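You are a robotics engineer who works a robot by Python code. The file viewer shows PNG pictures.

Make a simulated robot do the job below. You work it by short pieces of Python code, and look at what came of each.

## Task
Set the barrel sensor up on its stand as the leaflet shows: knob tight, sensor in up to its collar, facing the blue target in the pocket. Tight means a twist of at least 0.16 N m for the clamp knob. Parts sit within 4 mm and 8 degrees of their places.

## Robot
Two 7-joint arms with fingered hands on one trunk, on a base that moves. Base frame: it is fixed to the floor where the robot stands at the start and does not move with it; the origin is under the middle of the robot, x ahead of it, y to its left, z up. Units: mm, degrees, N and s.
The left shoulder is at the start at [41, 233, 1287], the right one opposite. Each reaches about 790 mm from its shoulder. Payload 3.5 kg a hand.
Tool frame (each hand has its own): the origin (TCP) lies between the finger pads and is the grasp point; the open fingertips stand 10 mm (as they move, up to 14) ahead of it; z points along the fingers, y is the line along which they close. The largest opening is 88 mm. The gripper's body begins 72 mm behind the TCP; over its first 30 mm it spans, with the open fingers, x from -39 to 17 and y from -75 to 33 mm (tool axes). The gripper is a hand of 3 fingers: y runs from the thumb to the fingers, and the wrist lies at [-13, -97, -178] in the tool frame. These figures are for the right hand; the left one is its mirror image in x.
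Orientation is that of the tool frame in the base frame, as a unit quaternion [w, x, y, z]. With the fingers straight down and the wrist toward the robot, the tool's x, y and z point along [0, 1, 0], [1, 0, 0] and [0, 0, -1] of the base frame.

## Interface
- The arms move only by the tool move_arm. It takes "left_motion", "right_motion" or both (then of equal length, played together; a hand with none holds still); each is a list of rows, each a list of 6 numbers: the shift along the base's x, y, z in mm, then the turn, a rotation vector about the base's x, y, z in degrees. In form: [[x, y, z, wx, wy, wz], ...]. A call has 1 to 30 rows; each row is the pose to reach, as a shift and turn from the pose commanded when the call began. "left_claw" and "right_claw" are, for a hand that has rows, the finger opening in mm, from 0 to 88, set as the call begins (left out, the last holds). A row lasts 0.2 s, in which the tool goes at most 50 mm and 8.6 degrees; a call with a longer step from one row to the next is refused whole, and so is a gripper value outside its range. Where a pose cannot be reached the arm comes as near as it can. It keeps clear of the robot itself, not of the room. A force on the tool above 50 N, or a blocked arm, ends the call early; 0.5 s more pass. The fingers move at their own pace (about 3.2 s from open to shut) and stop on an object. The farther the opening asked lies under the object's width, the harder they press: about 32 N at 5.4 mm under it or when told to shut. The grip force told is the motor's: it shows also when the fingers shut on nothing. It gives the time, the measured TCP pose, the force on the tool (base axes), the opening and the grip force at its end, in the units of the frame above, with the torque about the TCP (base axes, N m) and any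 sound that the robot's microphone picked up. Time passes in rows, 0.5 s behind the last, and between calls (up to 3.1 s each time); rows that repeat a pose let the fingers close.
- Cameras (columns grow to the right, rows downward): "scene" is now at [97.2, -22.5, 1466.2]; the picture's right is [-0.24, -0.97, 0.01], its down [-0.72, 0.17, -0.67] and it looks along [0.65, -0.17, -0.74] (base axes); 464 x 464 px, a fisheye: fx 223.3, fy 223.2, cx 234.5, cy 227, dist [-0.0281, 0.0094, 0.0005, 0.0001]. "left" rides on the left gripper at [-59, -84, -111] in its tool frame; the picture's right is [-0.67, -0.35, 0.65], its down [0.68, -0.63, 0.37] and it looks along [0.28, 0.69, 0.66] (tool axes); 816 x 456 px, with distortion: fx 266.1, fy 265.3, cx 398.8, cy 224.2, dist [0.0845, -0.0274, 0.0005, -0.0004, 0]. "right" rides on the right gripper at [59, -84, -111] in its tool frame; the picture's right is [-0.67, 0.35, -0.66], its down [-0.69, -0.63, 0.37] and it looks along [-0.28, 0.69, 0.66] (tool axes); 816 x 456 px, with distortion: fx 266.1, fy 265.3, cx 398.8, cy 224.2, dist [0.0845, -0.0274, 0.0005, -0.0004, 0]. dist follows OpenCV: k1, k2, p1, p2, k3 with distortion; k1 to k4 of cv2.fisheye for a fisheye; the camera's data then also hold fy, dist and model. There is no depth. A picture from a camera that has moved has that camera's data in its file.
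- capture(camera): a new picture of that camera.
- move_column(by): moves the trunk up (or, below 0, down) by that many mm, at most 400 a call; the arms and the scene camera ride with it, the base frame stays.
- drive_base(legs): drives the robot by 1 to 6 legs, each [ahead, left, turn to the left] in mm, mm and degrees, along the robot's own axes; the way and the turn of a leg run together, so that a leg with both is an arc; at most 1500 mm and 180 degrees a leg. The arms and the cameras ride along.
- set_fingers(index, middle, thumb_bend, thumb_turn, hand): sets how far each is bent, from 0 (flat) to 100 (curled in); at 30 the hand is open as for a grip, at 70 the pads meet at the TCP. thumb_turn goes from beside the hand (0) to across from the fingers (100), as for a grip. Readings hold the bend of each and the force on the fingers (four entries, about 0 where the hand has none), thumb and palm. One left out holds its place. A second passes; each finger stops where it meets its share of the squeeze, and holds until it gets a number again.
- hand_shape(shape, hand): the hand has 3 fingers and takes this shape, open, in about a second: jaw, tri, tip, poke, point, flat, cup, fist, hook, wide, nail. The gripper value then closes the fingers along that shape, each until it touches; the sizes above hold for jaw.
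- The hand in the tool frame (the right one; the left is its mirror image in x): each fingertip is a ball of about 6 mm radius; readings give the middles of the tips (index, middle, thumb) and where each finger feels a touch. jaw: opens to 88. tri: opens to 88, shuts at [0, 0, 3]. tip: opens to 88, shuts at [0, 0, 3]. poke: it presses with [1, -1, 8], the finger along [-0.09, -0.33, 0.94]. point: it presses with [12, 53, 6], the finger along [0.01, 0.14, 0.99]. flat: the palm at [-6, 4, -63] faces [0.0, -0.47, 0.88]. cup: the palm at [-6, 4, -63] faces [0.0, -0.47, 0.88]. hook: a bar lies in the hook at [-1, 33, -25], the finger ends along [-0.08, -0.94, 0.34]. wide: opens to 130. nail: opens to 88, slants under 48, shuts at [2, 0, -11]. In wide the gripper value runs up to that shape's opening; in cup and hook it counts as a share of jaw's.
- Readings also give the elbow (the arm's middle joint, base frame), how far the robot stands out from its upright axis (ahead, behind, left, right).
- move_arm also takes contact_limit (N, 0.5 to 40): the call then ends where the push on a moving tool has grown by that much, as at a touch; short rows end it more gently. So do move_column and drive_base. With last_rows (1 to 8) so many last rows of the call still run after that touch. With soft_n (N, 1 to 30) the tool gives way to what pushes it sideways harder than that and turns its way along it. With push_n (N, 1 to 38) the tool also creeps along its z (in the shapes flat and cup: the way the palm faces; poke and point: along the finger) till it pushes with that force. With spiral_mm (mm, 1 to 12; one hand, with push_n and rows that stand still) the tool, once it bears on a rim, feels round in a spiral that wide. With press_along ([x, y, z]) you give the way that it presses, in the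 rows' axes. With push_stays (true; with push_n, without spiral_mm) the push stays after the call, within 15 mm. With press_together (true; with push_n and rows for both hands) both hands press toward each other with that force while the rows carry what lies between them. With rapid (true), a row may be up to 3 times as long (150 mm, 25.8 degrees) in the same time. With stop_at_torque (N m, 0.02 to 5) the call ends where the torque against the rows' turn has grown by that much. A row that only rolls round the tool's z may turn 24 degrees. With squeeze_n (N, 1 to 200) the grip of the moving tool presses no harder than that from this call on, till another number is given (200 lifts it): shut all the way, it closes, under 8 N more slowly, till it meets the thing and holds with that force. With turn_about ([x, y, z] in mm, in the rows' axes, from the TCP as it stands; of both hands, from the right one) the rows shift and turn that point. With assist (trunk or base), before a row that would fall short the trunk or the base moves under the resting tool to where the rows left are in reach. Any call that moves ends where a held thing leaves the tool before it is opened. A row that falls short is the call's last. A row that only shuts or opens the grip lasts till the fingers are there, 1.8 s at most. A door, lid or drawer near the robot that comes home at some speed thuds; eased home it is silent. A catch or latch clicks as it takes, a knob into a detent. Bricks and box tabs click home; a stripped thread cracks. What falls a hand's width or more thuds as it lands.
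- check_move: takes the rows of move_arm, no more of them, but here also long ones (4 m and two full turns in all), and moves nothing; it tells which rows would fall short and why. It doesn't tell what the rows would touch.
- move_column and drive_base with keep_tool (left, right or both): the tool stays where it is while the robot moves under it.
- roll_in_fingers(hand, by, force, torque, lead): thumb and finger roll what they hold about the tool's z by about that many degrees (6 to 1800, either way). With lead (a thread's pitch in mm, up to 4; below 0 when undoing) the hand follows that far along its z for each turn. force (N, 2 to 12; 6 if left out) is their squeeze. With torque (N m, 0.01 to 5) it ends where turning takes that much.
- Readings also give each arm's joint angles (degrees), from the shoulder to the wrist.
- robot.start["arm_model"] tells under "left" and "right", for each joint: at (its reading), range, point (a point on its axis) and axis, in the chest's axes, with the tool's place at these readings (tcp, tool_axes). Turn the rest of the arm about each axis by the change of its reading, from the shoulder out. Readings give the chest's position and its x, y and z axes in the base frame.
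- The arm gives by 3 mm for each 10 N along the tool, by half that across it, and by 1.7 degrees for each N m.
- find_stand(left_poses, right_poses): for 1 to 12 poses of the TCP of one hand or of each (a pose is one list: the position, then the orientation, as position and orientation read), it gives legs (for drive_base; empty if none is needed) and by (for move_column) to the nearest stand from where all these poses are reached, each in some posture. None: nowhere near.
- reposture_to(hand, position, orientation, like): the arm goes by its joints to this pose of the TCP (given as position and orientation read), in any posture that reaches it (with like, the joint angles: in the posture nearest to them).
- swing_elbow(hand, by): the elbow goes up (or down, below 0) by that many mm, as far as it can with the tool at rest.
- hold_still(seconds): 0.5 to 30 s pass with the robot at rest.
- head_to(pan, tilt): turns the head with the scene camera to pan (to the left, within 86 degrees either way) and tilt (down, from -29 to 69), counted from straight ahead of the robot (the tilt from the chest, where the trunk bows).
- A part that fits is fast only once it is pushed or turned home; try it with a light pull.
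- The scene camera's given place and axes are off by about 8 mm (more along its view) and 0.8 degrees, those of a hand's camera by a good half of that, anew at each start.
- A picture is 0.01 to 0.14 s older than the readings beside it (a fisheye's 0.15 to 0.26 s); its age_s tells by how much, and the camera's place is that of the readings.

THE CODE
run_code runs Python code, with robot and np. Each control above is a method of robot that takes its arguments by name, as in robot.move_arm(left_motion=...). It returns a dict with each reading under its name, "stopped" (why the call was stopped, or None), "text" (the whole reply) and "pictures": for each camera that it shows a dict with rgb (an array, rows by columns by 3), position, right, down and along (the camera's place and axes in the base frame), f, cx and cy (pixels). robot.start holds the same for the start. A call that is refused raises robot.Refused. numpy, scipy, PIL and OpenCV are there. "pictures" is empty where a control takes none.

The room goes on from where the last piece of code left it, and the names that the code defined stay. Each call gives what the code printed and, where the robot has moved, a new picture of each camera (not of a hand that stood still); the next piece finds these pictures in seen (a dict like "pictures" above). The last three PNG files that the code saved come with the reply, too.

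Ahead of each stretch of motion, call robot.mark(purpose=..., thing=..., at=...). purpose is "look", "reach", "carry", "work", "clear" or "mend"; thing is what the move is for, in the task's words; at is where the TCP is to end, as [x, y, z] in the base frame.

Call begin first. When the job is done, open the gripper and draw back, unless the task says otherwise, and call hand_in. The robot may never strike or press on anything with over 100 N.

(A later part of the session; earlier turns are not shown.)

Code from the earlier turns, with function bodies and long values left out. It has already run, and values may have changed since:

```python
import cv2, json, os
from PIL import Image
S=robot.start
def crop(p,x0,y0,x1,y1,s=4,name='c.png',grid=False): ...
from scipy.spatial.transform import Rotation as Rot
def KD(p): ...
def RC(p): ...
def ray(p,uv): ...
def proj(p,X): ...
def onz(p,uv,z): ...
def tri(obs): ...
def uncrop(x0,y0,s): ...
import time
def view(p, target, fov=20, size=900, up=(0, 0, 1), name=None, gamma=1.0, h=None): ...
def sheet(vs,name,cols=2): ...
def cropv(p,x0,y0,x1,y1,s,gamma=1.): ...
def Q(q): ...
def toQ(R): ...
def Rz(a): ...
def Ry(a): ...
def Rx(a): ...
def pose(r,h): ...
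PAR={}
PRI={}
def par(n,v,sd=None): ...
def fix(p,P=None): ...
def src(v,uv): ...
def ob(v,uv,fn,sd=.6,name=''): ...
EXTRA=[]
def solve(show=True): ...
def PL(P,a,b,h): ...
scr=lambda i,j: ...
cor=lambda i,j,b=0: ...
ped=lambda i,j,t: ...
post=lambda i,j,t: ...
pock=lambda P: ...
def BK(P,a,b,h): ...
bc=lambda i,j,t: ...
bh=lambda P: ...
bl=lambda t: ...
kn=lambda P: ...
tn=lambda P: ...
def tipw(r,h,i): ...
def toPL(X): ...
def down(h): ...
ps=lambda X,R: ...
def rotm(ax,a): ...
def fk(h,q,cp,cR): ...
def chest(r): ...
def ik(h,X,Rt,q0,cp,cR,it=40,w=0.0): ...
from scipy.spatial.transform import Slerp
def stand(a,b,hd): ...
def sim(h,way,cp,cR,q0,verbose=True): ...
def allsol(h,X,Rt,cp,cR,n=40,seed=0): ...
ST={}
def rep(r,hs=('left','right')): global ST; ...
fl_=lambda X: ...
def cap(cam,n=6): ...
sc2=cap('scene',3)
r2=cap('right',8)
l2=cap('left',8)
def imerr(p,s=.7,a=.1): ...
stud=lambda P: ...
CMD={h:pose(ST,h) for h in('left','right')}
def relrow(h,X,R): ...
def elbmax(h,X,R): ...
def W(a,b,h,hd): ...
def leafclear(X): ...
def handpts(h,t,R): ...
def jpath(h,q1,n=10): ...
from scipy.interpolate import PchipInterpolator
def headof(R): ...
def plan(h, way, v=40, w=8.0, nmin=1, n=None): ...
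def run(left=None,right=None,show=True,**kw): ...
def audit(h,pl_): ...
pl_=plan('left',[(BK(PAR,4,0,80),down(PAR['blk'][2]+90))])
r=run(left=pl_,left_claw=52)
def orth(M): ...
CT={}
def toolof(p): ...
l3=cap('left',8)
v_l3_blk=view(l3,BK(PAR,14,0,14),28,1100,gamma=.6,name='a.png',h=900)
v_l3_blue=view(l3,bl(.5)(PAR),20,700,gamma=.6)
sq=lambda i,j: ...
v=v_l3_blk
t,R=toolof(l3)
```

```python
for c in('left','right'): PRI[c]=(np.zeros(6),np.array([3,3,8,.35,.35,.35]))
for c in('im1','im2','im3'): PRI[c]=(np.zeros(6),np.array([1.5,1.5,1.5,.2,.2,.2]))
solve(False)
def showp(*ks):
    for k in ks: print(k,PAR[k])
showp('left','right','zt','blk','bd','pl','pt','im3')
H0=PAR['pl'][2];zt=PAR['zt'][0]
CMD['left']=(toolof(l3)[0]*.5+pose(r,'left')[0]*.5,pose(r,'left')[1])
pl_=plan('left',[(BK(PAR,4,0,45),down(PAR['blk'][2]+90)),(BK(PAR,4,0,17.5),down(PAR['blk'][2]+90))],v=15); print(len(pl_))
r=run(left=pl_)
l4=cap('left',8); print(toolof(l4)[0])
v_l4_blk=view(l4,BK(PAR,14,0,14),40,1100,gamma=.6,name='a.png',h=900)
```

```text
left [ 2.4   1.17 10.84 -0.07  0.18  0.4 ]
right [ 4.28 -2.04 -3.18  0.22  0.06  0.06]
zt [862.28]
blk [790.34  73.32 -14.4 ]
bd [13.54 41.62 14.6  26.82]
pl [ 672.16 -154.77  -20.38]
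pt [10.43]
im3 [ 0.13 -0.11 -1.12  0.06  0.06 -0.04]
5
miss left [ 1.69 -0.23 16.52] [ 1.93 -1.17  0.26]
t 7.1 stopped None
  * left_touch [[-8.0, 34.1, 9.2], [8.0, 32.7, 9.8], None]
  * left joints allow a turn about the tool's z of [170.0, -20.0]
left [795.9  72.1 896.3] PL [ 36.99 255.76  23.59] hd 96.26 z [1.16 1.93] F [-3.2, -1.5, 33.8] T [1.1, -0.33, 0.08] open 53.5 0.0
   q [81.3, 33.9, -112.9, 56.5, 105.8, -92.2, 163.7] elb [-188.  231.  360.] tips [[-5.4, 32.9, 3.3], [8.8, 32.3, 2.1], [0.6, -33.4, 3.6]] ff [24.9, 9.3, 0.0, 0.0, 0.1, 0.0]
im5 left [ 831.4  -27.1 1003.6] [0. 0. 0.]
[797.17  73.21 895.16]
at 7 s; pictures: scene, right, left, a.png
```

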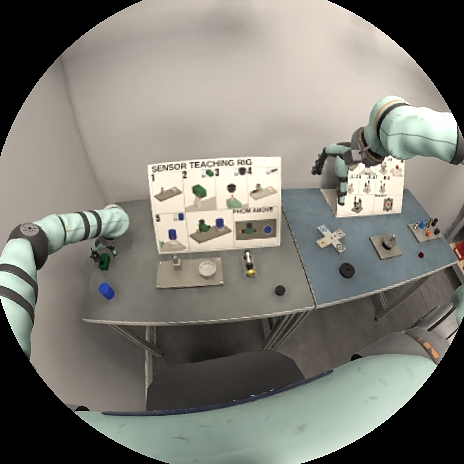

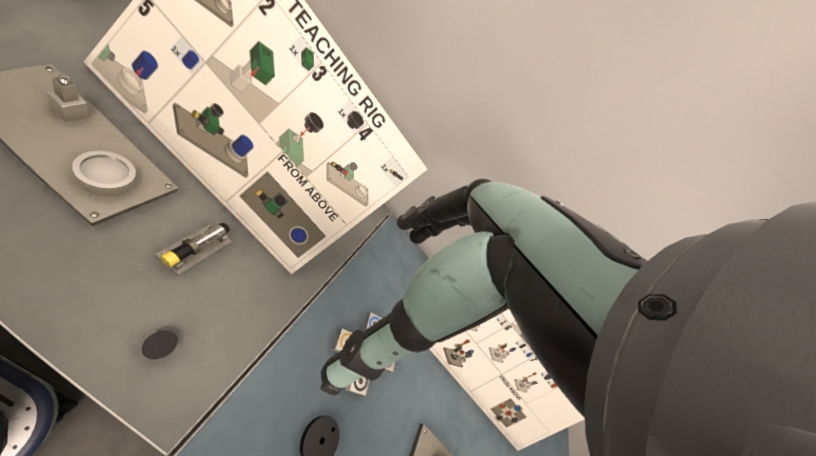

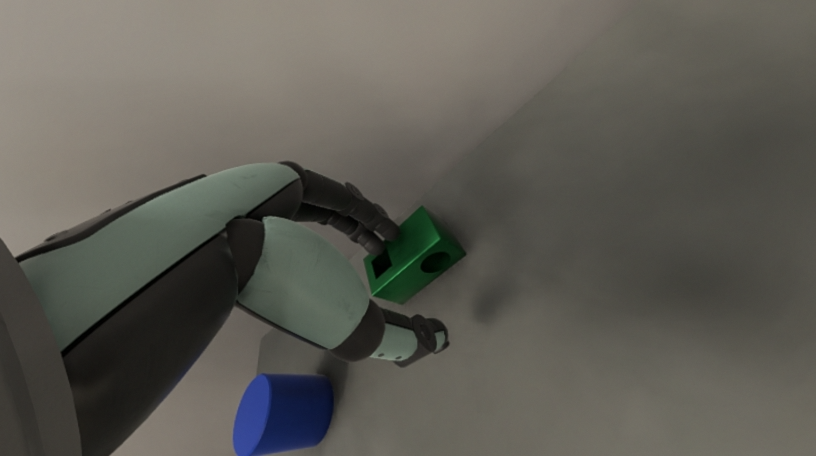

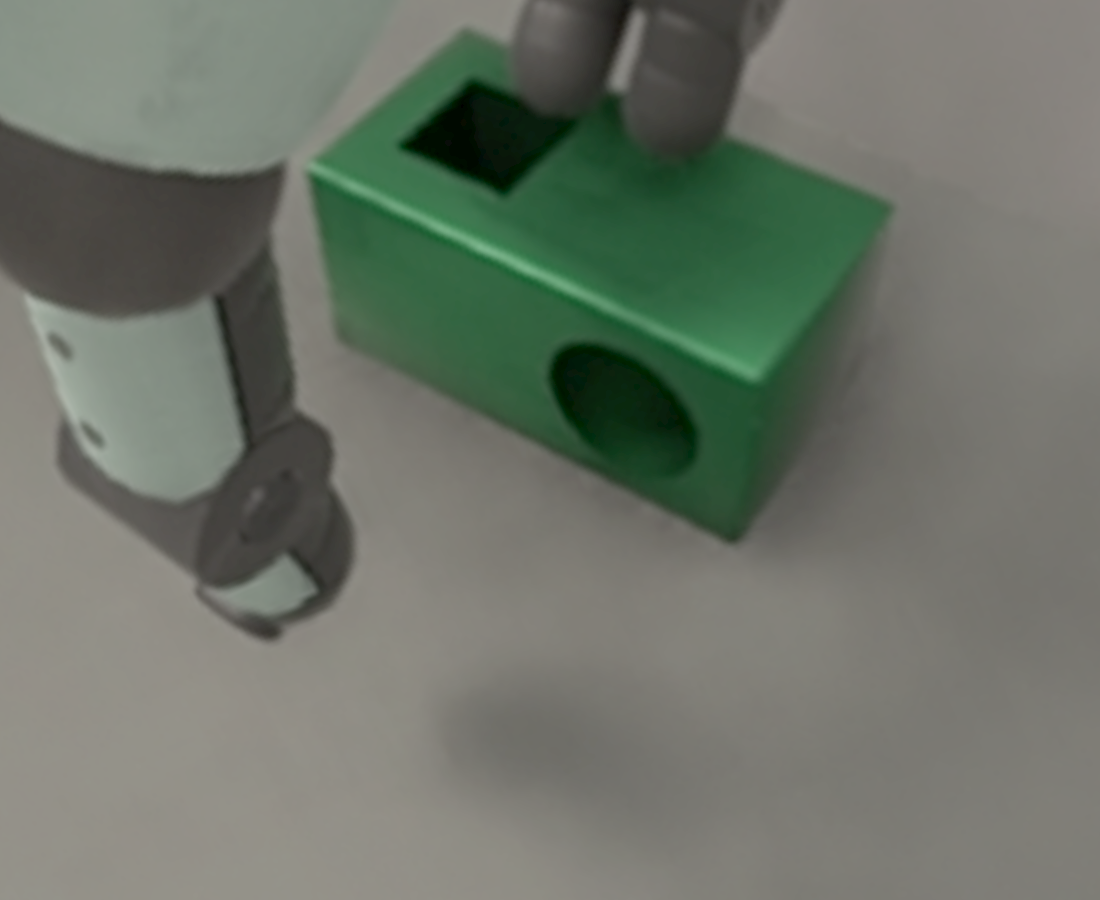

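```python
sc3=cap('scene',3)
print('blue pred',proj(fix(l4),bl(1)(PAR)))
f4=fix(v_l4_blk); ztop=zt+PAR['bd'][3]
cs=onz(f4,[(463,27),(894,205),(762,385),(304,170)],ztop); print(cs,[bc(*k,1)(PAR) for k in[(-1,1),(1,1),(1,-1),(-1,-1)]])
print(np.linalg.norm(cs-np.roll(cs,1,0),axis=1))
sheet([view(fix(sc2),[730,80,885],18,700,gamma=.7),view(fix(sc3),[730,80,885],18,700,gamma=.7)],'a.png')
print(r['robot x, y, heading'],r['chest position'],r['chest axes'],r['right_position'])
```

```text
im6 scene [ 267.7 -149.2 1467.1] [0. 0. 0.]
blue pred [248.59 417.63]
[[781.92 116.04 889.09]
 [833.22  99.28 889.09]
 [824.73  71.95 889.09]
 [773.27  88.5  889.09]] [array([780.85,  90.83, 889.09]), array([834.28,  77.11, 889.09]), array([827.02,  48.84, 889.09]), array([773.59,  62.55, 889.09])]
[28.87 53.97 28.62 54.05]
[187.8, -103.6, -13.0] [162.9, -102.3, 1264.9] [[0.9742, -0.2231, -0.0336], [0.2233, 0.9747, 0.004], [0.0318, -0.0114, 0.9994]] [481.9, -461.7, 1222.1]
at 7 s; pictures: a.png
```

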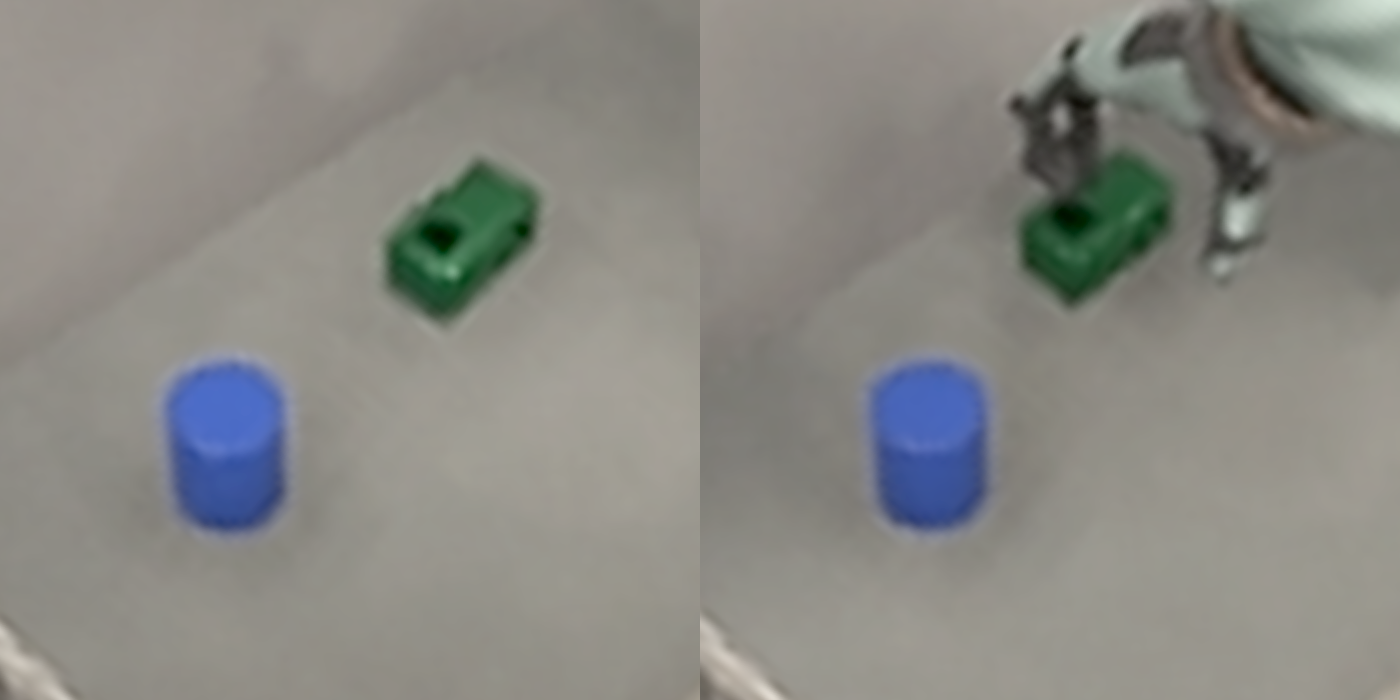

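```python
par('blk2',[790.4,98.1,-18.])
def BK2(P,a,b,h): return np.array([P['blk2'][0],P['blk2'][1],P['zt'][0]])+Rz(P['blk2'][2])@np.array([a,b,h])
robot.mark(purpose='mend',thing='green clamp block',at=fl_(BK2(PAR,4,0,48)))
t,R=CMD['left']
pl_=plan('left',[(t+[0,0,28],R),(BK2(PAR,4,0,48),down(PAR['blk2'][2]+90))],v=14)
r=run(left=pl_+pl_[-1:])
l5=cap('left',8); print(toolof(l5)[0])
v_l5_blk=view(l5,BK2(PAR,14,0,14),34,1100,gamma=.6,name='a.png',h=900)
```

```text
miss left [1.8  3.14 0.32] [0.17 0.32 0.17]
t 8.5 stopped None
  * left joints allow a turn about the tool's z of [170.0, -40.0]
left [796.  100.  910.6] PL [ 27.36 281.94  37.89] hd 92.55 z [-0.32  0.17] F [0.1, -0.5, 0.4] T [-0.01, -0.01, 0.0] open 53.7 0.1
   q [84.5, 42.0, -114.6, 67.2, 103.5, -88.4, 161.2] elb [-199.  265.  391.] tips [[-4.5, 31.3, 4.0], [9.1, 32.1, 3.8], [0.6, -33.4, 3.6]] ff [0.1, 0.0, 0.0, 0.0, 0.1, 0.1]
im7 left [ 825.9    1.3 1021.1] [0. 0. 0.]
[795.41  99.94 910.04]
at 8 s; pictures: scene, right, left, a.png
```

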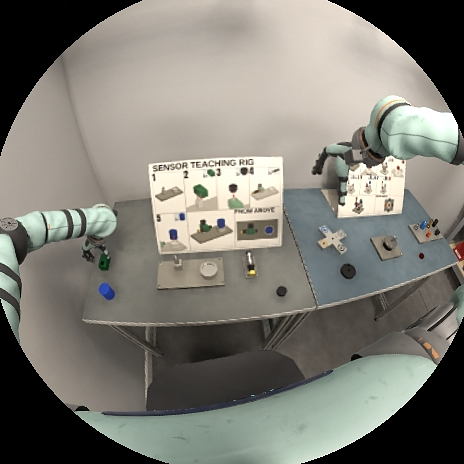

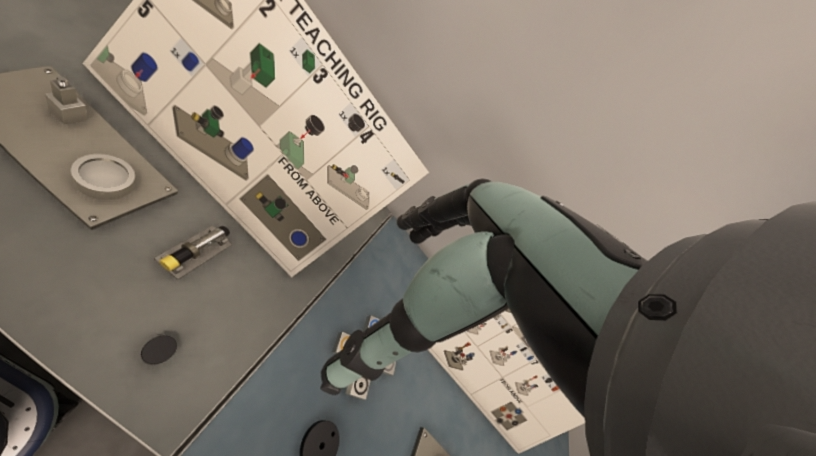

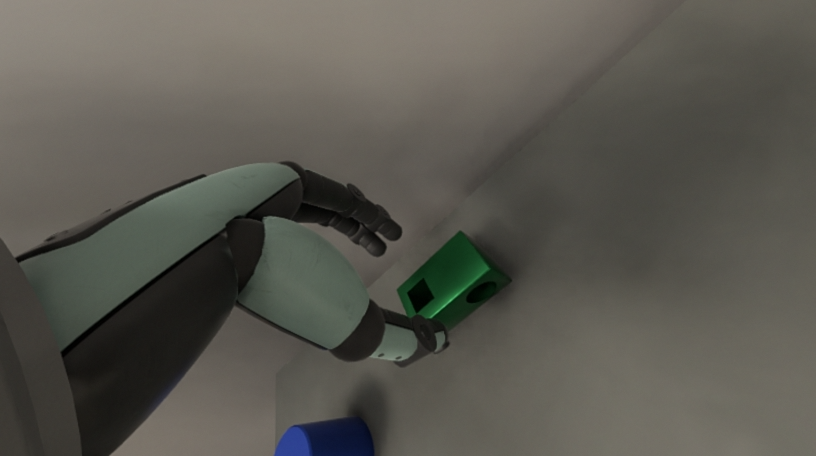

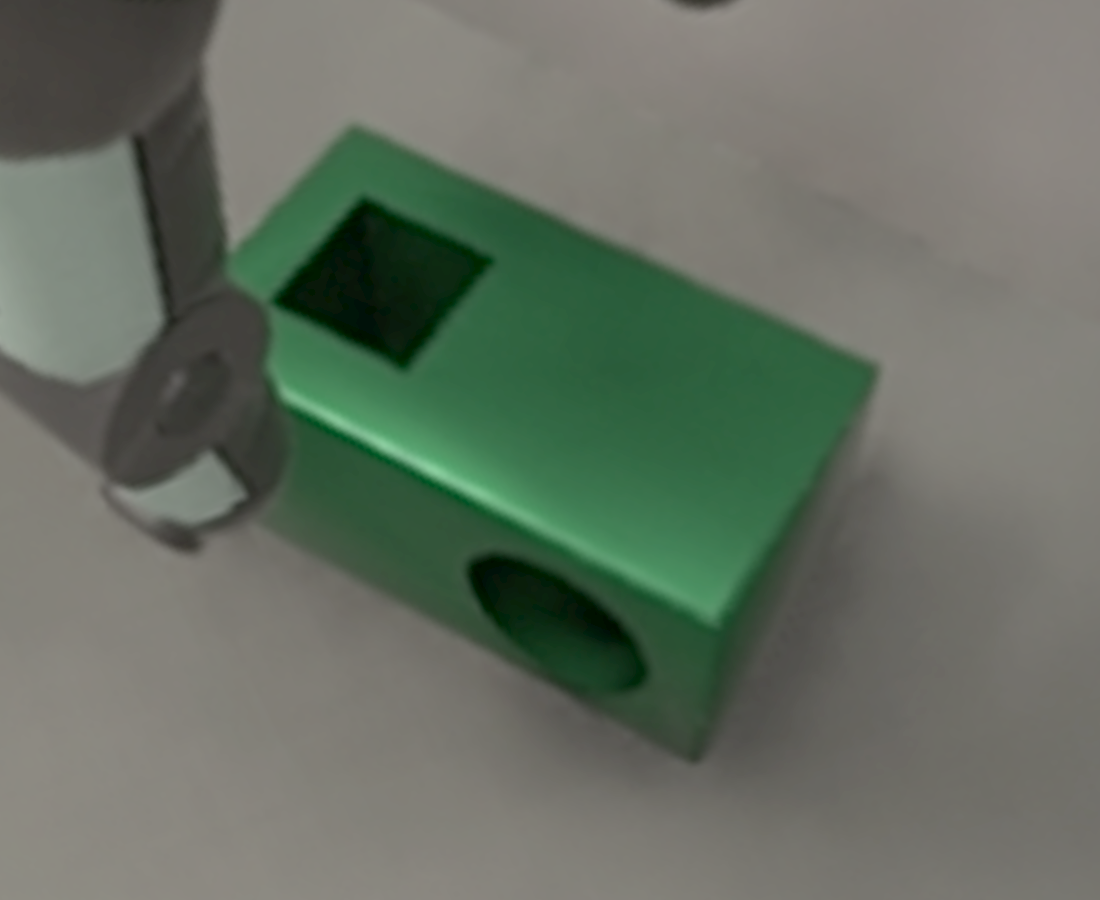

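```python
imerr(l4,1.2,.25);imerr(l5,.7,.12);PRI[l3['id']]=(np.zeros(6),np.array([.7,.7,.7,.12,.12,.12]))
def mk(F):
    return (lambda i,j,t:(lambda P:F(P,-P['bd'][0] if i<0 else P['bd'][1],j*P['bd'][2],t*P['bd'][3])),
            lambda i,j:(lambda P:F(P,i*P['sq'][0],j*P['sq'][0],P['bd'][3])),
            lambda j:(lambda P:F(P,P['bore'][0],j*P['bd'][2],P['bore'][1])))
bc2,sq2,bo2=mk(BK2)
v=v_l5_blk
for uv,f in [((353,121),bc2(-1,1,1)),((881,367),bc2(1,1,1)),((721,629),bc2(1,-1,1)),((698,766),bc2(1,-1,0)),((363,193),sq2(-1,1)),((497,259),sq2(1,1)),((405,372),sq2(1,-1)),((269,300),sq2(-1,-1)),((557,625),bo2(-1))]: ob(v,uv,f,.4)
v=v_l4_blk
for uv,f in [((463,27),bc2(-1,1,1)),((894,205),bc2(1,1,1)),((762,385),bc2(1,-1,1)),((304,170),bc2(-1,-1,1)),((738,546),bc2(1,-1,0)),((337,336),bc2(-1,-1,0)),((472,76),sq2(-1,1)),((505,197),sq2(1,-1)),((396,146),sq2(-1,-1)),((624,411),bo2(-1))]: ob(v,uv,f,.4)
EXTRA.append(lambda P:(P['zt'][0]+P['bd'][3]-887.8)/1.0)
solve(False); showp('left','zt','blk2','bd','sq','bore','pl','pt','post','ped',l4['id'],l5['id'])
H0=PAR['pl'][2];zt=PAR['zt'][0]
print(BK2(PAR,4,0,17.5))
```

```text
left [ 1.99  0.75 10.88 -0.13  0.24  0.37]
zt [861.24]
blk2 [788.36 100.92 -18.33]
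bd [13.49 41.77 14.59 26.88]
sq [7.17]
bore [26.95 12.62]
pl [ 672.22 -154.74  -20.34]
pt [10.74]
post [ 6.97 56.69]
ped [11.72 29.45]
im5 [-0.97 -0.15  0.8  -0.06  0.18 -0.1 ]
im7 [ 0.31  0.05  0.32  0.02 -0.05  0.03]
[792.16  99.67 878.74]
at 8 s; pictures: none, as the robot has not moved
```

```python
def here(h,p=None):
    t,R=pose(ST,h)
    if p is not None:
        t2,R2=toolof(p); t=(t+t2)/2; R=orth(R+R2)
    CMD[h]=(t,R); return t,R
here('left',l5)
robot.mark(purpose='reach',thing='green clamp block',at=fl_(BK2(PAR,4,0,17.5)))
pl_=plan('left',[(BK2(PAR,4,0,17.5),down(PAR['blk2'][2]+90))],v=8)
r=run(left=pl_,contact_limit=6)
l6=cap('left',4); print(toolof(l6)[0])
def overlay(v,segs,name=None,col=(255,0,0)):
    f=fix(v); im=v['rgb'].copy()
    for s in segs:
        u=proj(f,np.array(s)).reshape(-1,2)
        if len(u)==1: cv2.drawMarker(im,tuple(int(x) for x in u[0]),col,cv2.MARKER_CROSS,12,1)
        else: cv2.polylines(im,[(u*16).astype(np.int32)],False,col,1,cv2.LINE_AA,4)
    if name: Image.fromarray(im).save(name)
    return im
LOOP=[(-1,1),(1,1),(1,-1),(-1,-1),(-1,1)]
v=view(l6,BK2(PAR,14,0,14),40,900,gamma=.6,h=700)
overlay(v,[[bc2(*k,1)(PAR) for k in LOOP],[sq2(*k)(PAR) for k in LOOP]],'a.png');
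```

```text
miss left [ 1.74 -2.87  0.76] [-0.04 -0.23  0.02]
t 10.2 stopped None
  * left joints allow a turn about the tool's z of [170.0, -40.0]
left [793.9  96.8 879.5] PL [ 26.68 278.14   7.52] hd 92.03 z [ 0.23 -0.04] F [0.3, 0.3, -0.3] T [-0.02, 0.0, 0.0] open 53.7 0.0
   q [80.8, 39.1, -114.5, 63.6, 100.6, -85.4, 160.9] elb [-195.  256.  369.] tips [[-4.5, 31.3, 4.0], [9.1, 32.1, 3.8], [0.6, -33.4, 3.6]] ff [0.1, 0.0, 0.0, 0.0, 0.0, 0.0]
im8 left [821.4  -2.  990.5] [0. 0. 0.]
[792.34  96.45 878.9 ]
at 10 s; pictures: scene, left, a.png
```

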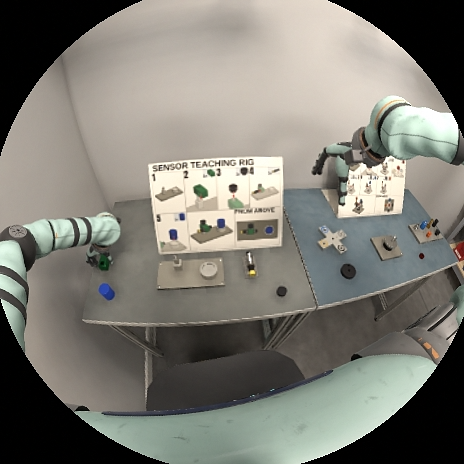

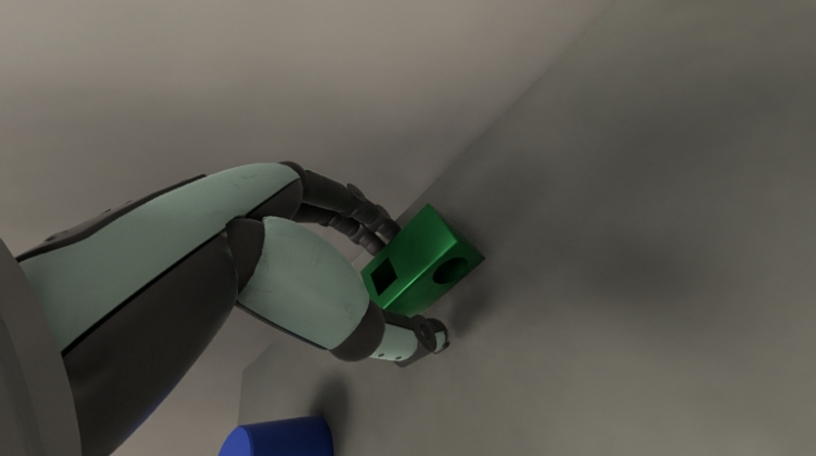

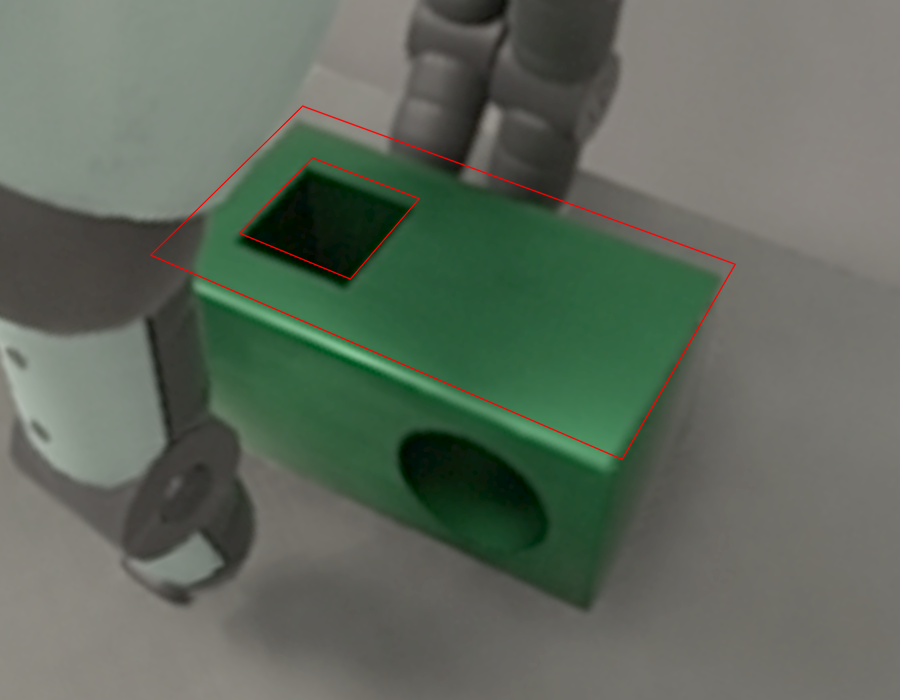

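```python
t,R=CMD['left']
r=run(left=[(t+R[:,1]*1.0,R)]*6,left_claw=0)
l7=cap('left',8); print(toolof(l7)[0])
v=view(l7,BK2(PAR,14,0,14),40,1100,gamma=.6,h=900,name='a.png')
```

```text
miss left [ 0.63 -2.92  1.16] [-0.04 -0.23  0.02]
t 12.8 stopped None
  * left_mean force [0.04, 0.05, 0.05]
  * left_touch [[-5.1, 12.7, 3.6], [7.9, 13.3, 2.7], [-0.3, -17.7, 2.9]]
  * right_mean force [-0.15, -0.14, 0.04]
  * left joints allow a turn about the tool's z of [170.0, -40.0]
left [793.1  97.7 879.9] PL [ 25.62 278.71   7.92] hd 92.03 z [ 0.23 -0.04] F [-0.1, 0.3, -0.8] T [-0.03, -0.02, -0.02] open 17.9 32.2
   q [80.8, 39.3, -114.5, 63.9, 100.4, -85.3, 161.0] elb [-200.  256.  371.] tips [[-5.0, 15.7, 3.9], [8.3, 16.2, 3.4], [0.9, -19.9, 2.7]] ff [20.0, 11.5, 0.1, 0.0, 31.4, 0.1]
im9 left [821.7  -0.8 991.1] [0. 0. 0.]
[792.71  97.81 879.62]
at 13 s; pictures: scene, left, a.png
```

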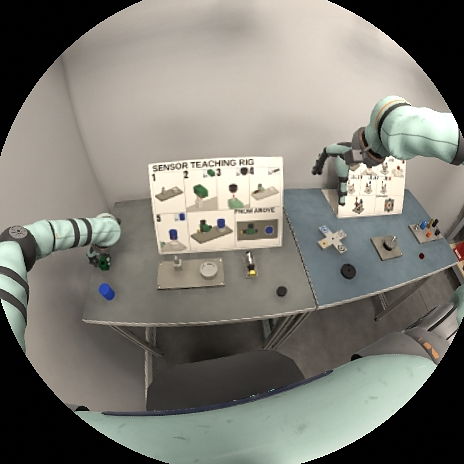

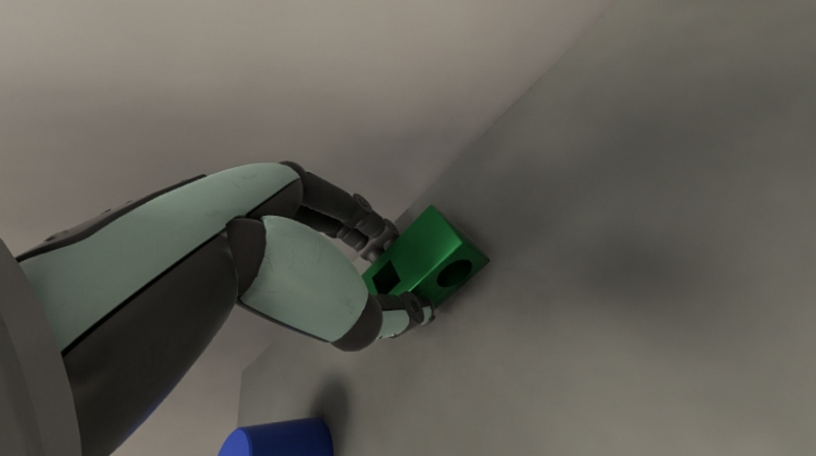

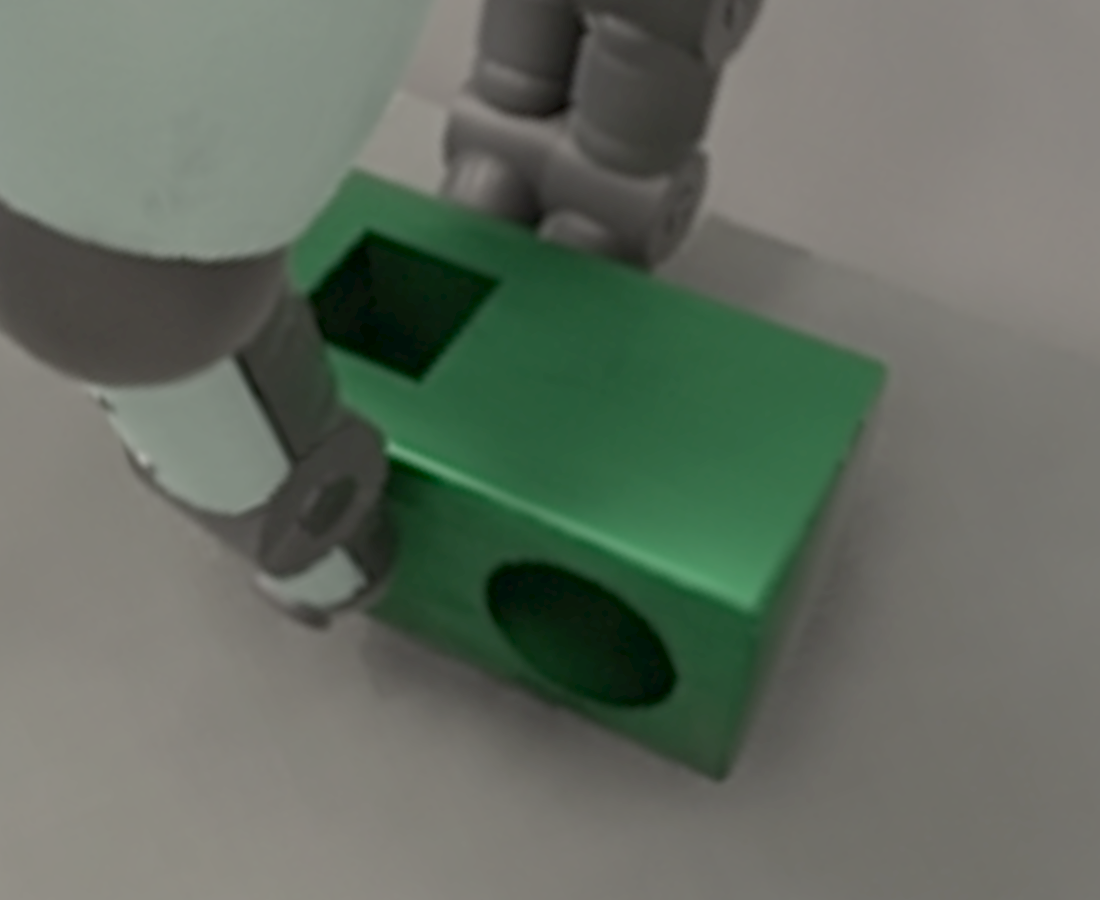

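```python
t,R=CMD['left']; CMD['left']=(t+[.5,-2.5,1],R); t,R=CMD['left']
way=[(t+[0,0,28],R),W(45,215,95,72),W(50,135,130,38),W(45,60,142,0),W(20,12,140,-48),W(-4,-2,128,-90)]
pl_=plan('left',way,v=30); audit('left',pl_)
def simrows(h,pl_):
    q=np.array(ST[h+'_joint angles']);cp,cR=chest(ST);o=[]
    for X,R in pl_:
        q,e,pts,sv=ik(h,X,R,q,cp,cR); print(toPL(X).round(0),q.round(0),'e %.1f sv %.2f'%(e,sv),toPL(pts[3]).round(0))
simrows('left',pl_)
print(robot.check_move(left_motion=[relrow('left',*p) for p in pl_][:30])['text'])
```

```text
25 rows; leaf 31.0 elbmax [278, 289, 293, 288, 287, 289, 291, 292, 294, 294, 294, 294, 295, 298, 299, 300, 301, 300, 299, 298, 294, 289, 282, 276, 272]
[ 25. 279.  22.] [  82.   40. -115.   65.  102.  -86.  161.] e 0.0 sv 1.22 [-197.  258.  377.]
[ 26. 277.  45.] [  85.   43. -115.   70.  102.  -87.  160.] e 0.0 sv 1.30 [-200.  266.  398.]
[ 33. 256.  69.] [  89.   44. -115.   75.  100.  -87.  158.] e 0.0 sv 1.37 [-199.  266.  417.]
[ 41. 228.  88.] [  92.   44. -114.   79.   98.  -87.  156.] e 0.0 sv 1.41 [-196.  259.  430.]
[ 47. 205. 101.] [  93.   44. -113.   82.   95.  -86.  152.] e 0.0 sv 1.44 [-196.  257.  439.]
[ 50. 185. 111.] [  94.   44. -112.   86.   91.  -84.  147.] e 0.0 sv 1.46 [-198.  258.  446.]
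[ 50. 166. 120.] [  95.   45. -111.   89.   88.  -82.  143.] e 0.0 sv 1.46 [-199.  260.  452.]
[ 50. 147. 127.] [  96.   46. -110.   92.   84.  -79.  138.] e 0.0 sv 1.44 [-201.  262.  456.]
[ 50. 129. 131.] [  96.   47. -109.   95.   80.  -76.  132.] e 0.0 sv 1.41 [-203.  265.  458.]
[ 50. 111. 135.] [  96.   47. -108.   96.   77.  -72.  125.] e 0.0 sv 1.36 [-204.  266.  458.]
[ 49.  93. 138.] [  96.   47. -106.   98.   74.  -68.  118.] e 0.0 sv 1.30 [-204.  267.  458.]
[ 48.  77. 141.] [  95.   48. -106.   99.   71.  -63.  111.] e 0.0 sv 1.24 [-205.  269.  458.]
[ 46.  64. 142.] [  95.   48. -105.   99.   69.  -58.  103.] e 0.0 sv 1.16 [-206.  271.  457.]
[ 43.  53. 142.] [  95.   49. -104.  100.   68.  -53.   93.] e 0.0 sv 1.07 [-208.  275.  456.]
[ 39.  42. 142.] [  94.   49. -104.  100.   69.  -47.   83.] e 0.0 sv 0.97 [-209.  276.  455.]
[ 35.  33. 142.] [  95.   49. -105.   99.   71.  -41.   72.] e 0.0 sv 0.85 [-210.  277.  456.]
[ 30.  25. 141.] [  95.   49. -106.   98.   75.  -34.   59.] e 0.0 sv 0.72 [-209.  275.  459.]
[ 26.  18. 141.] [  96.   49. -108.   97.   84.  -29.   42.] e 0.0 sv 0.58 [-208.  273.  463.]
[ 21.  13. 140.] [  96.   49. -107.   95.   97.  -26.   21.] e 0.0 sv 0.55 [-208.  273.  460.]
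[ 16.   9. 139.] [  92.   49. -102.   94.  109.  -30.    2.] e 0.0 sv 0.69 [-210.  280.  443.]
[ 11.   6. 137.] [ 87.  49. -96.  91. 118. -36. -13.] e 0.0 sv 0.85 [-211.  284.  425.]
[  6.   3. 135.] [ 84.  48. -91.  89. 125. -43. -24.] e 0.0 sv 1.00 [-210.  284.  408.]
[  2.   1. 132.] [ 81.  46. -87.  85. 131. -50. -34.] e 0.0 sv 1.10 [-208.  281.  395.]
[ -2.  -1. 129.] [ 80.  45. -85.  83. 135. -57. -40.] e 0.0 sv 1.16 [-206.  275.  386.]
[ -4.  -2. 128.] [ 79.  44. -84.  81. 138. -60. -44.] e 0.0 sv 1.18 [-204.  272.  382.]
left hand would fall short: row 25 (row 25: the arm would meet the robot's body; short by 1.0 mm and 175.0 degrees; another posture of the arm reaches the last pose; with assist the robot looks for a place from which the rows are in reach)
left fingertips at the last pose, as now bent (base frame): [[658.0, -168.0, 996.0], [670.0, -173.0, 996.0], [675.0, -136.0, 996.0]]
at 13 s; pictures: scene
```

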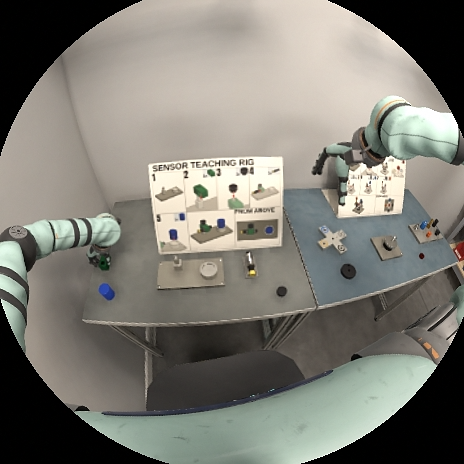

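```python
def relrows(h,pl_):
    out=[];prev=np.zeros(3)
    for p in pl_:
        row=np.array(relrow(h,*p)); w=row[3:]; n=np.linalg.norm(w)
        if n>90:
            w2=w-360*w/n
            if np.linalg.norm(w2-prev)<np.linalg.norm(w-prev): w=w2
        prev=w; out.append(fl_(np.r_[row[:3],w]))
    return out
def run(left=None,right=None,**kw):
    a={}
    for h,pl_ in(('left',left),('right',right)):
        if pl_: a[h+'_motion']=relrows(h,pl_)
    r=robot.move_arm(**a,**kw); hs=[]
    for h,pl_ in(('left',left),('right',right)):
        if pl_:
            hs.append(h)
            if r['stopped'] or 'push_n' in kw or 'soft_n' in kw: print('aim',h,toPL(pl_[-1][0])); CMD[h]=pose(r,h)
            else: CMD[h]=pl_[-1]; print('miss',h,pose(r,h)[0]-pl_[-1][0],np.degrees(Rot.from_matrix(pose(r,h)[1]@pl_[-1][1].T).as_rotvec()))
    rep(r,hs); return r
def ok(h,pl_):
    c=robot.check_move(**{h+'_motion':relrows(h,pl_)}); good='every row is in reach' in c
    if not good: print(c['text'])
    return good
if ok('left',pl_+[W(-4,-2,80,-90),W(-4,-2,45,-90)]):
    robot.mark(purpose='carry',thing='green clamp block',at=fl_(PL(PAR,-4,-2,48)))
    r=run(left=pl_)
    l8=cap('left',8);r3=cap('right',8); print(toolof(l8)[0])
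    v_l8=view(l8,PL(PAR,-10,0,80),50,1300,gamma=.7,h=1300,name='a.png')
    v_r3=view(r3,PL(PAR,-10,0,70),22,900,gamma=.7,h=900,name='b.png')
```

```text
miss left [-0.88 -1.58  0.02] [-0.03  0.47  0.05]
t 18.2 stopped None
  * left_touch [[-4.5, 13.9, 3.1], [7.7, 13.0, 3.2], [-0.9, -16.9, 2.2]]
  * left joints allow a turn about the tool's z of [100.0, -30.0]
left [ 666.9 -156.8 1000. ] PL [ -4.27  -3.78 128.02] hd -89.95 z [-0.47 -0.03] F [-0.6, -0.3, -0.5] T [-0.01, 0.01, -0.02] open 18.0 32.2
   q [77.7, 43.7, -81.4, 81.3, 136.1, -61.6, -42.0] elb [-207.  275.  375.] tips [[-3.5, 16.3, 3.1], [8.3, 16.2, 3.4], [-0.5, -19.7, 1.9]] ff [21.3, 11.1, 0.1, 0.0, 32.1, 0.0]
im10 left [ 642.1  -57.1 1111.3] [0. 0. 0.]
im11 right [ 419.  -384.9 1332.9] [0. 0. 0.]
[ 666.87 -156.74  999.72]
at 18 s; pictures: scene, left, a.png, b.png
```

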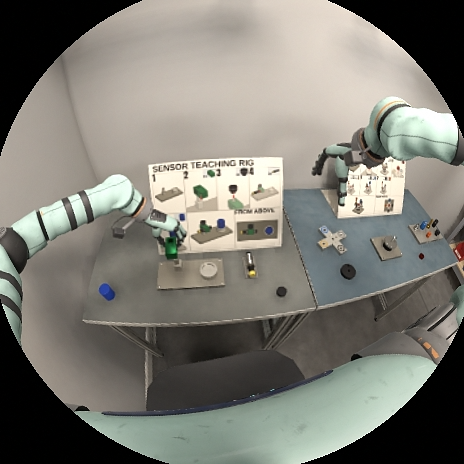

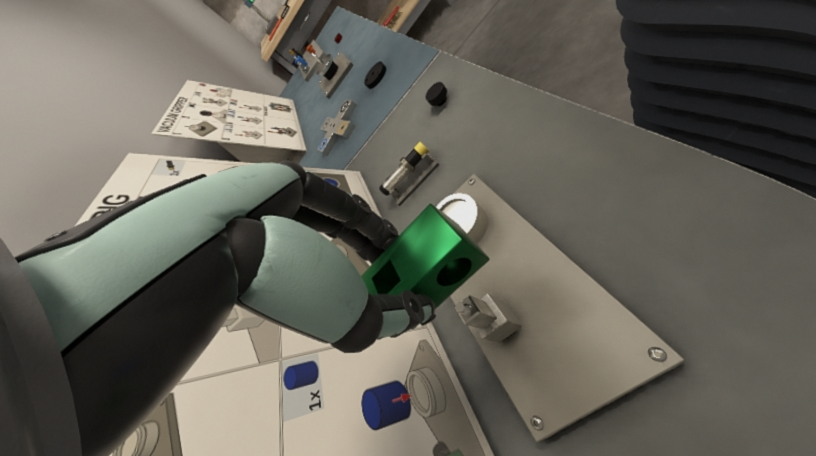

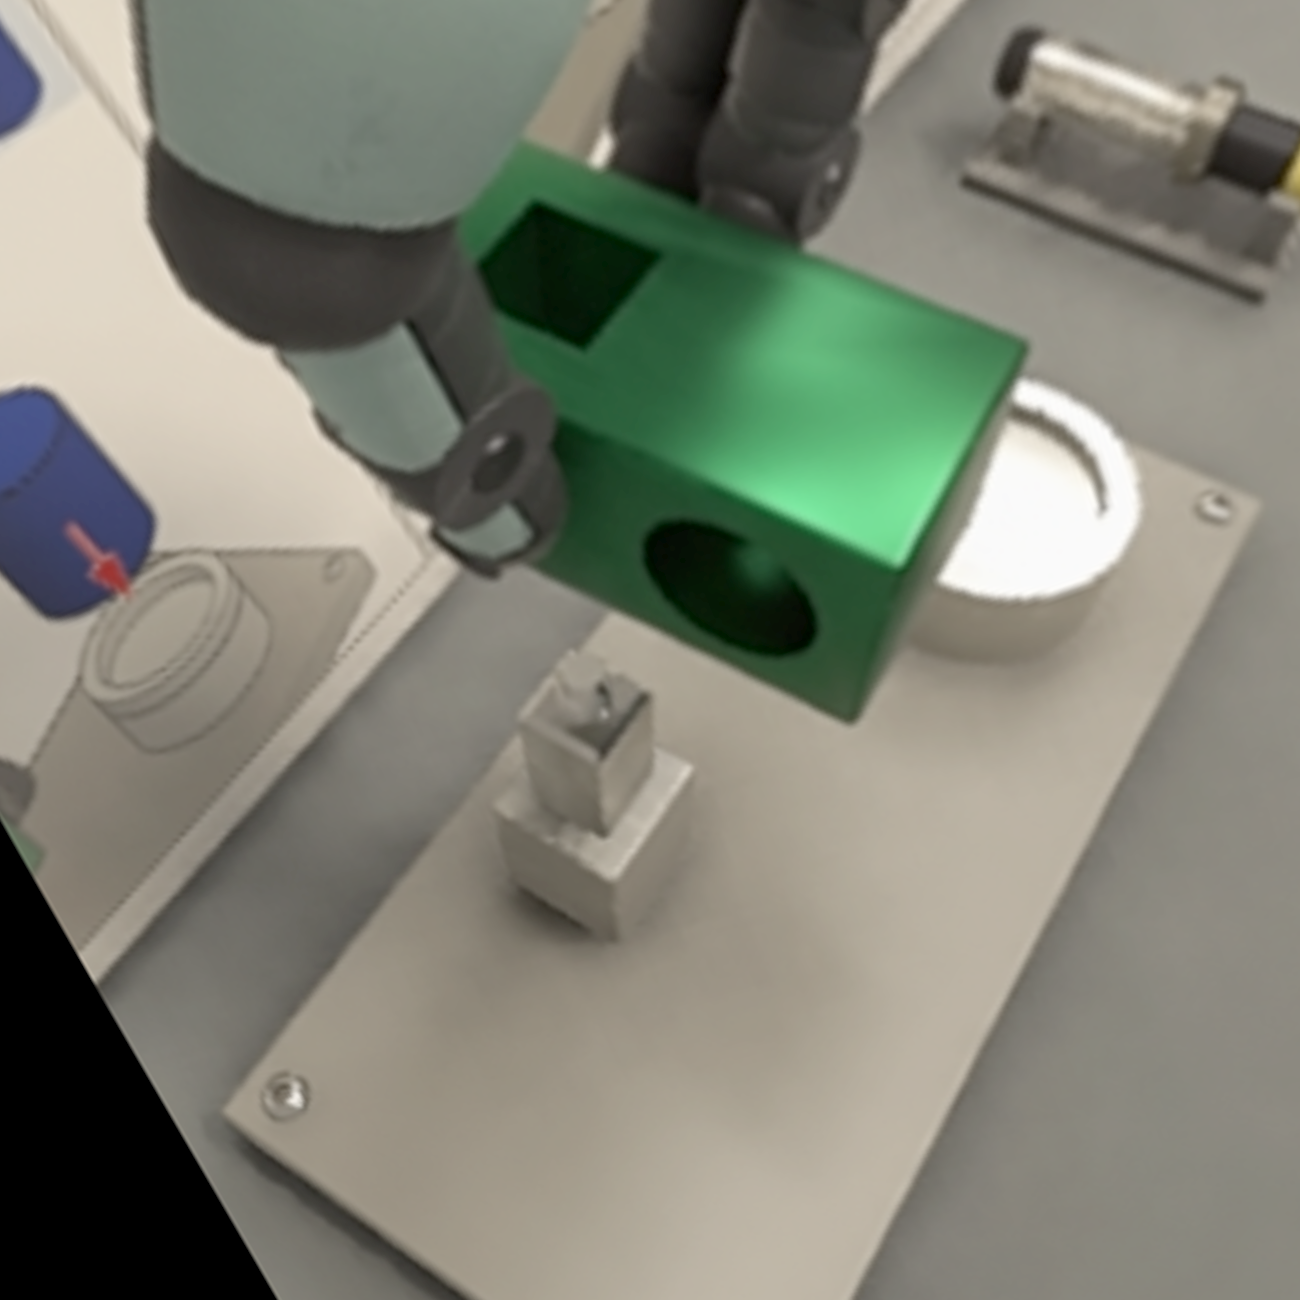

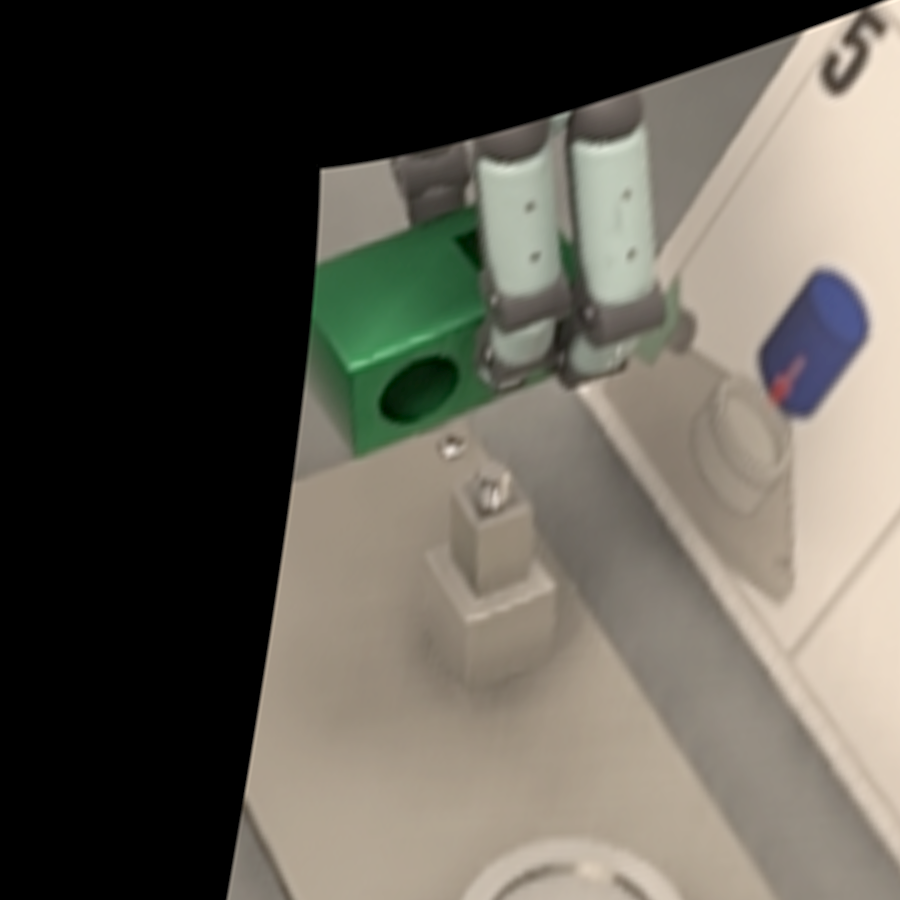

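```python
imerr(l8,.7,.15);imerr(r3,.7,.15)
par('hb',[0,0,110,0,0,180.],[50,50,50,1,1,20])
def HBf(n): return lambda P,a,b,h: PL(P,*(P[n][:3]+Rx(P[n][3])@Ry(P[n][4])@Rz(P[n][5])@np.array([a,b,h])))
bc3,sq3,bo3=mk(HBf('hb'))
v=v_l8
for uv,f in [((524,137),bc3(-1,1,1)),((1032,343),bc3(1,1,1)),((900,572),bc3(1,-1,1)),((854,727),bc3(1,-1,0)),((537,198),sq3(-1,1)),((666,253),sq3(1,1)),((584,352),sq3(1,-1)),((730,588),bo3(-1)),
  ((285,1096),scr(0,2)),((1213,506),scr(1,3)),((219,1110),cor(0,2)),((1263,501),cor(1,3)),
  ((517,716),post(1,1,1)),((598,762),post(-1,1,1)),((654,694),post(-1,-1,1)),((607,838),post(-1,1,0)),((492,808),ped(1,1,1)),((611,881),ped(-1,1,1)),((695,766),ped(-1,-1,1)),((618,942),ped(-1,1,0)),((510,873),ped(1,1,0))]: ob(v,uv,f,.4)
ob(v,(581,669),stud,.7)
v=v_r3
for uv,f in [((354,371),bc3(1,1,1)),((358,458),bc3(1,1,0)),((419,390),bo3(1)),((453,238),sq3(1,-1)),((451,446),scr(0,2)),((449,489),post(-1,1,1)),((476,526),post(-1,-1,1)),((532,503),post(1,-1,1)),((477,598),post(-1,-1,0)),((529,576),post(1,-1,0)),
   ((424,554),ped(-1,1,1)),((465,622),ped(-1,-1,1)),((557,587),ped(1,-1,1))]: ob(v,uv,f,.4)
v_l8b=view(l8,PL(PAR,-22,60,0),32,1000,h=700,gamma=.8);v_l8c=view(l8,PL(PAR,-70,-260,10),24,1000,h=700,gamma=.7)
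sheet([v_l8b,v_l8c],'a.png',1)
v_r3b=view(r3,PL(PAR,-40,-200,0),38,1400,h=900,gamma=.7,up=Rz(H0)[:,0],name='b.png')
t0=time.time();solve(False);print(time.time()-t0)
showp('left','right','zt','hb','bd','sq','bore','pl','pt','post','ped','stud',l8['id'],r3['id'])
```

```text
17.199541807174683
left [ 1.78  0.84 10.29 -0.12  0.26  0.31]
right [ 4.2  -1.36 -3.39  0.2  -0.    0.07]
zt [861.25]
hb [  0.69  -1.75 110.4    0.9   -1.01 182.88]
bd [13.45 41.82 14.66 26.95]
sq [7.23]
bore [27.07 12.94]
pl [ 672.18 -154.92  -20.37]
pt [10.6]
post [ 6.9  56.73]
ped [11.68 29.44]
stud [66.15]
im10 [0.12 0.11 0.43 0.04 0.08 0.09]
im11 [-0.21  0.04 -0.05  0.09  0.03 -0.01]
at 18 s; pictures: a.png, b.png
```

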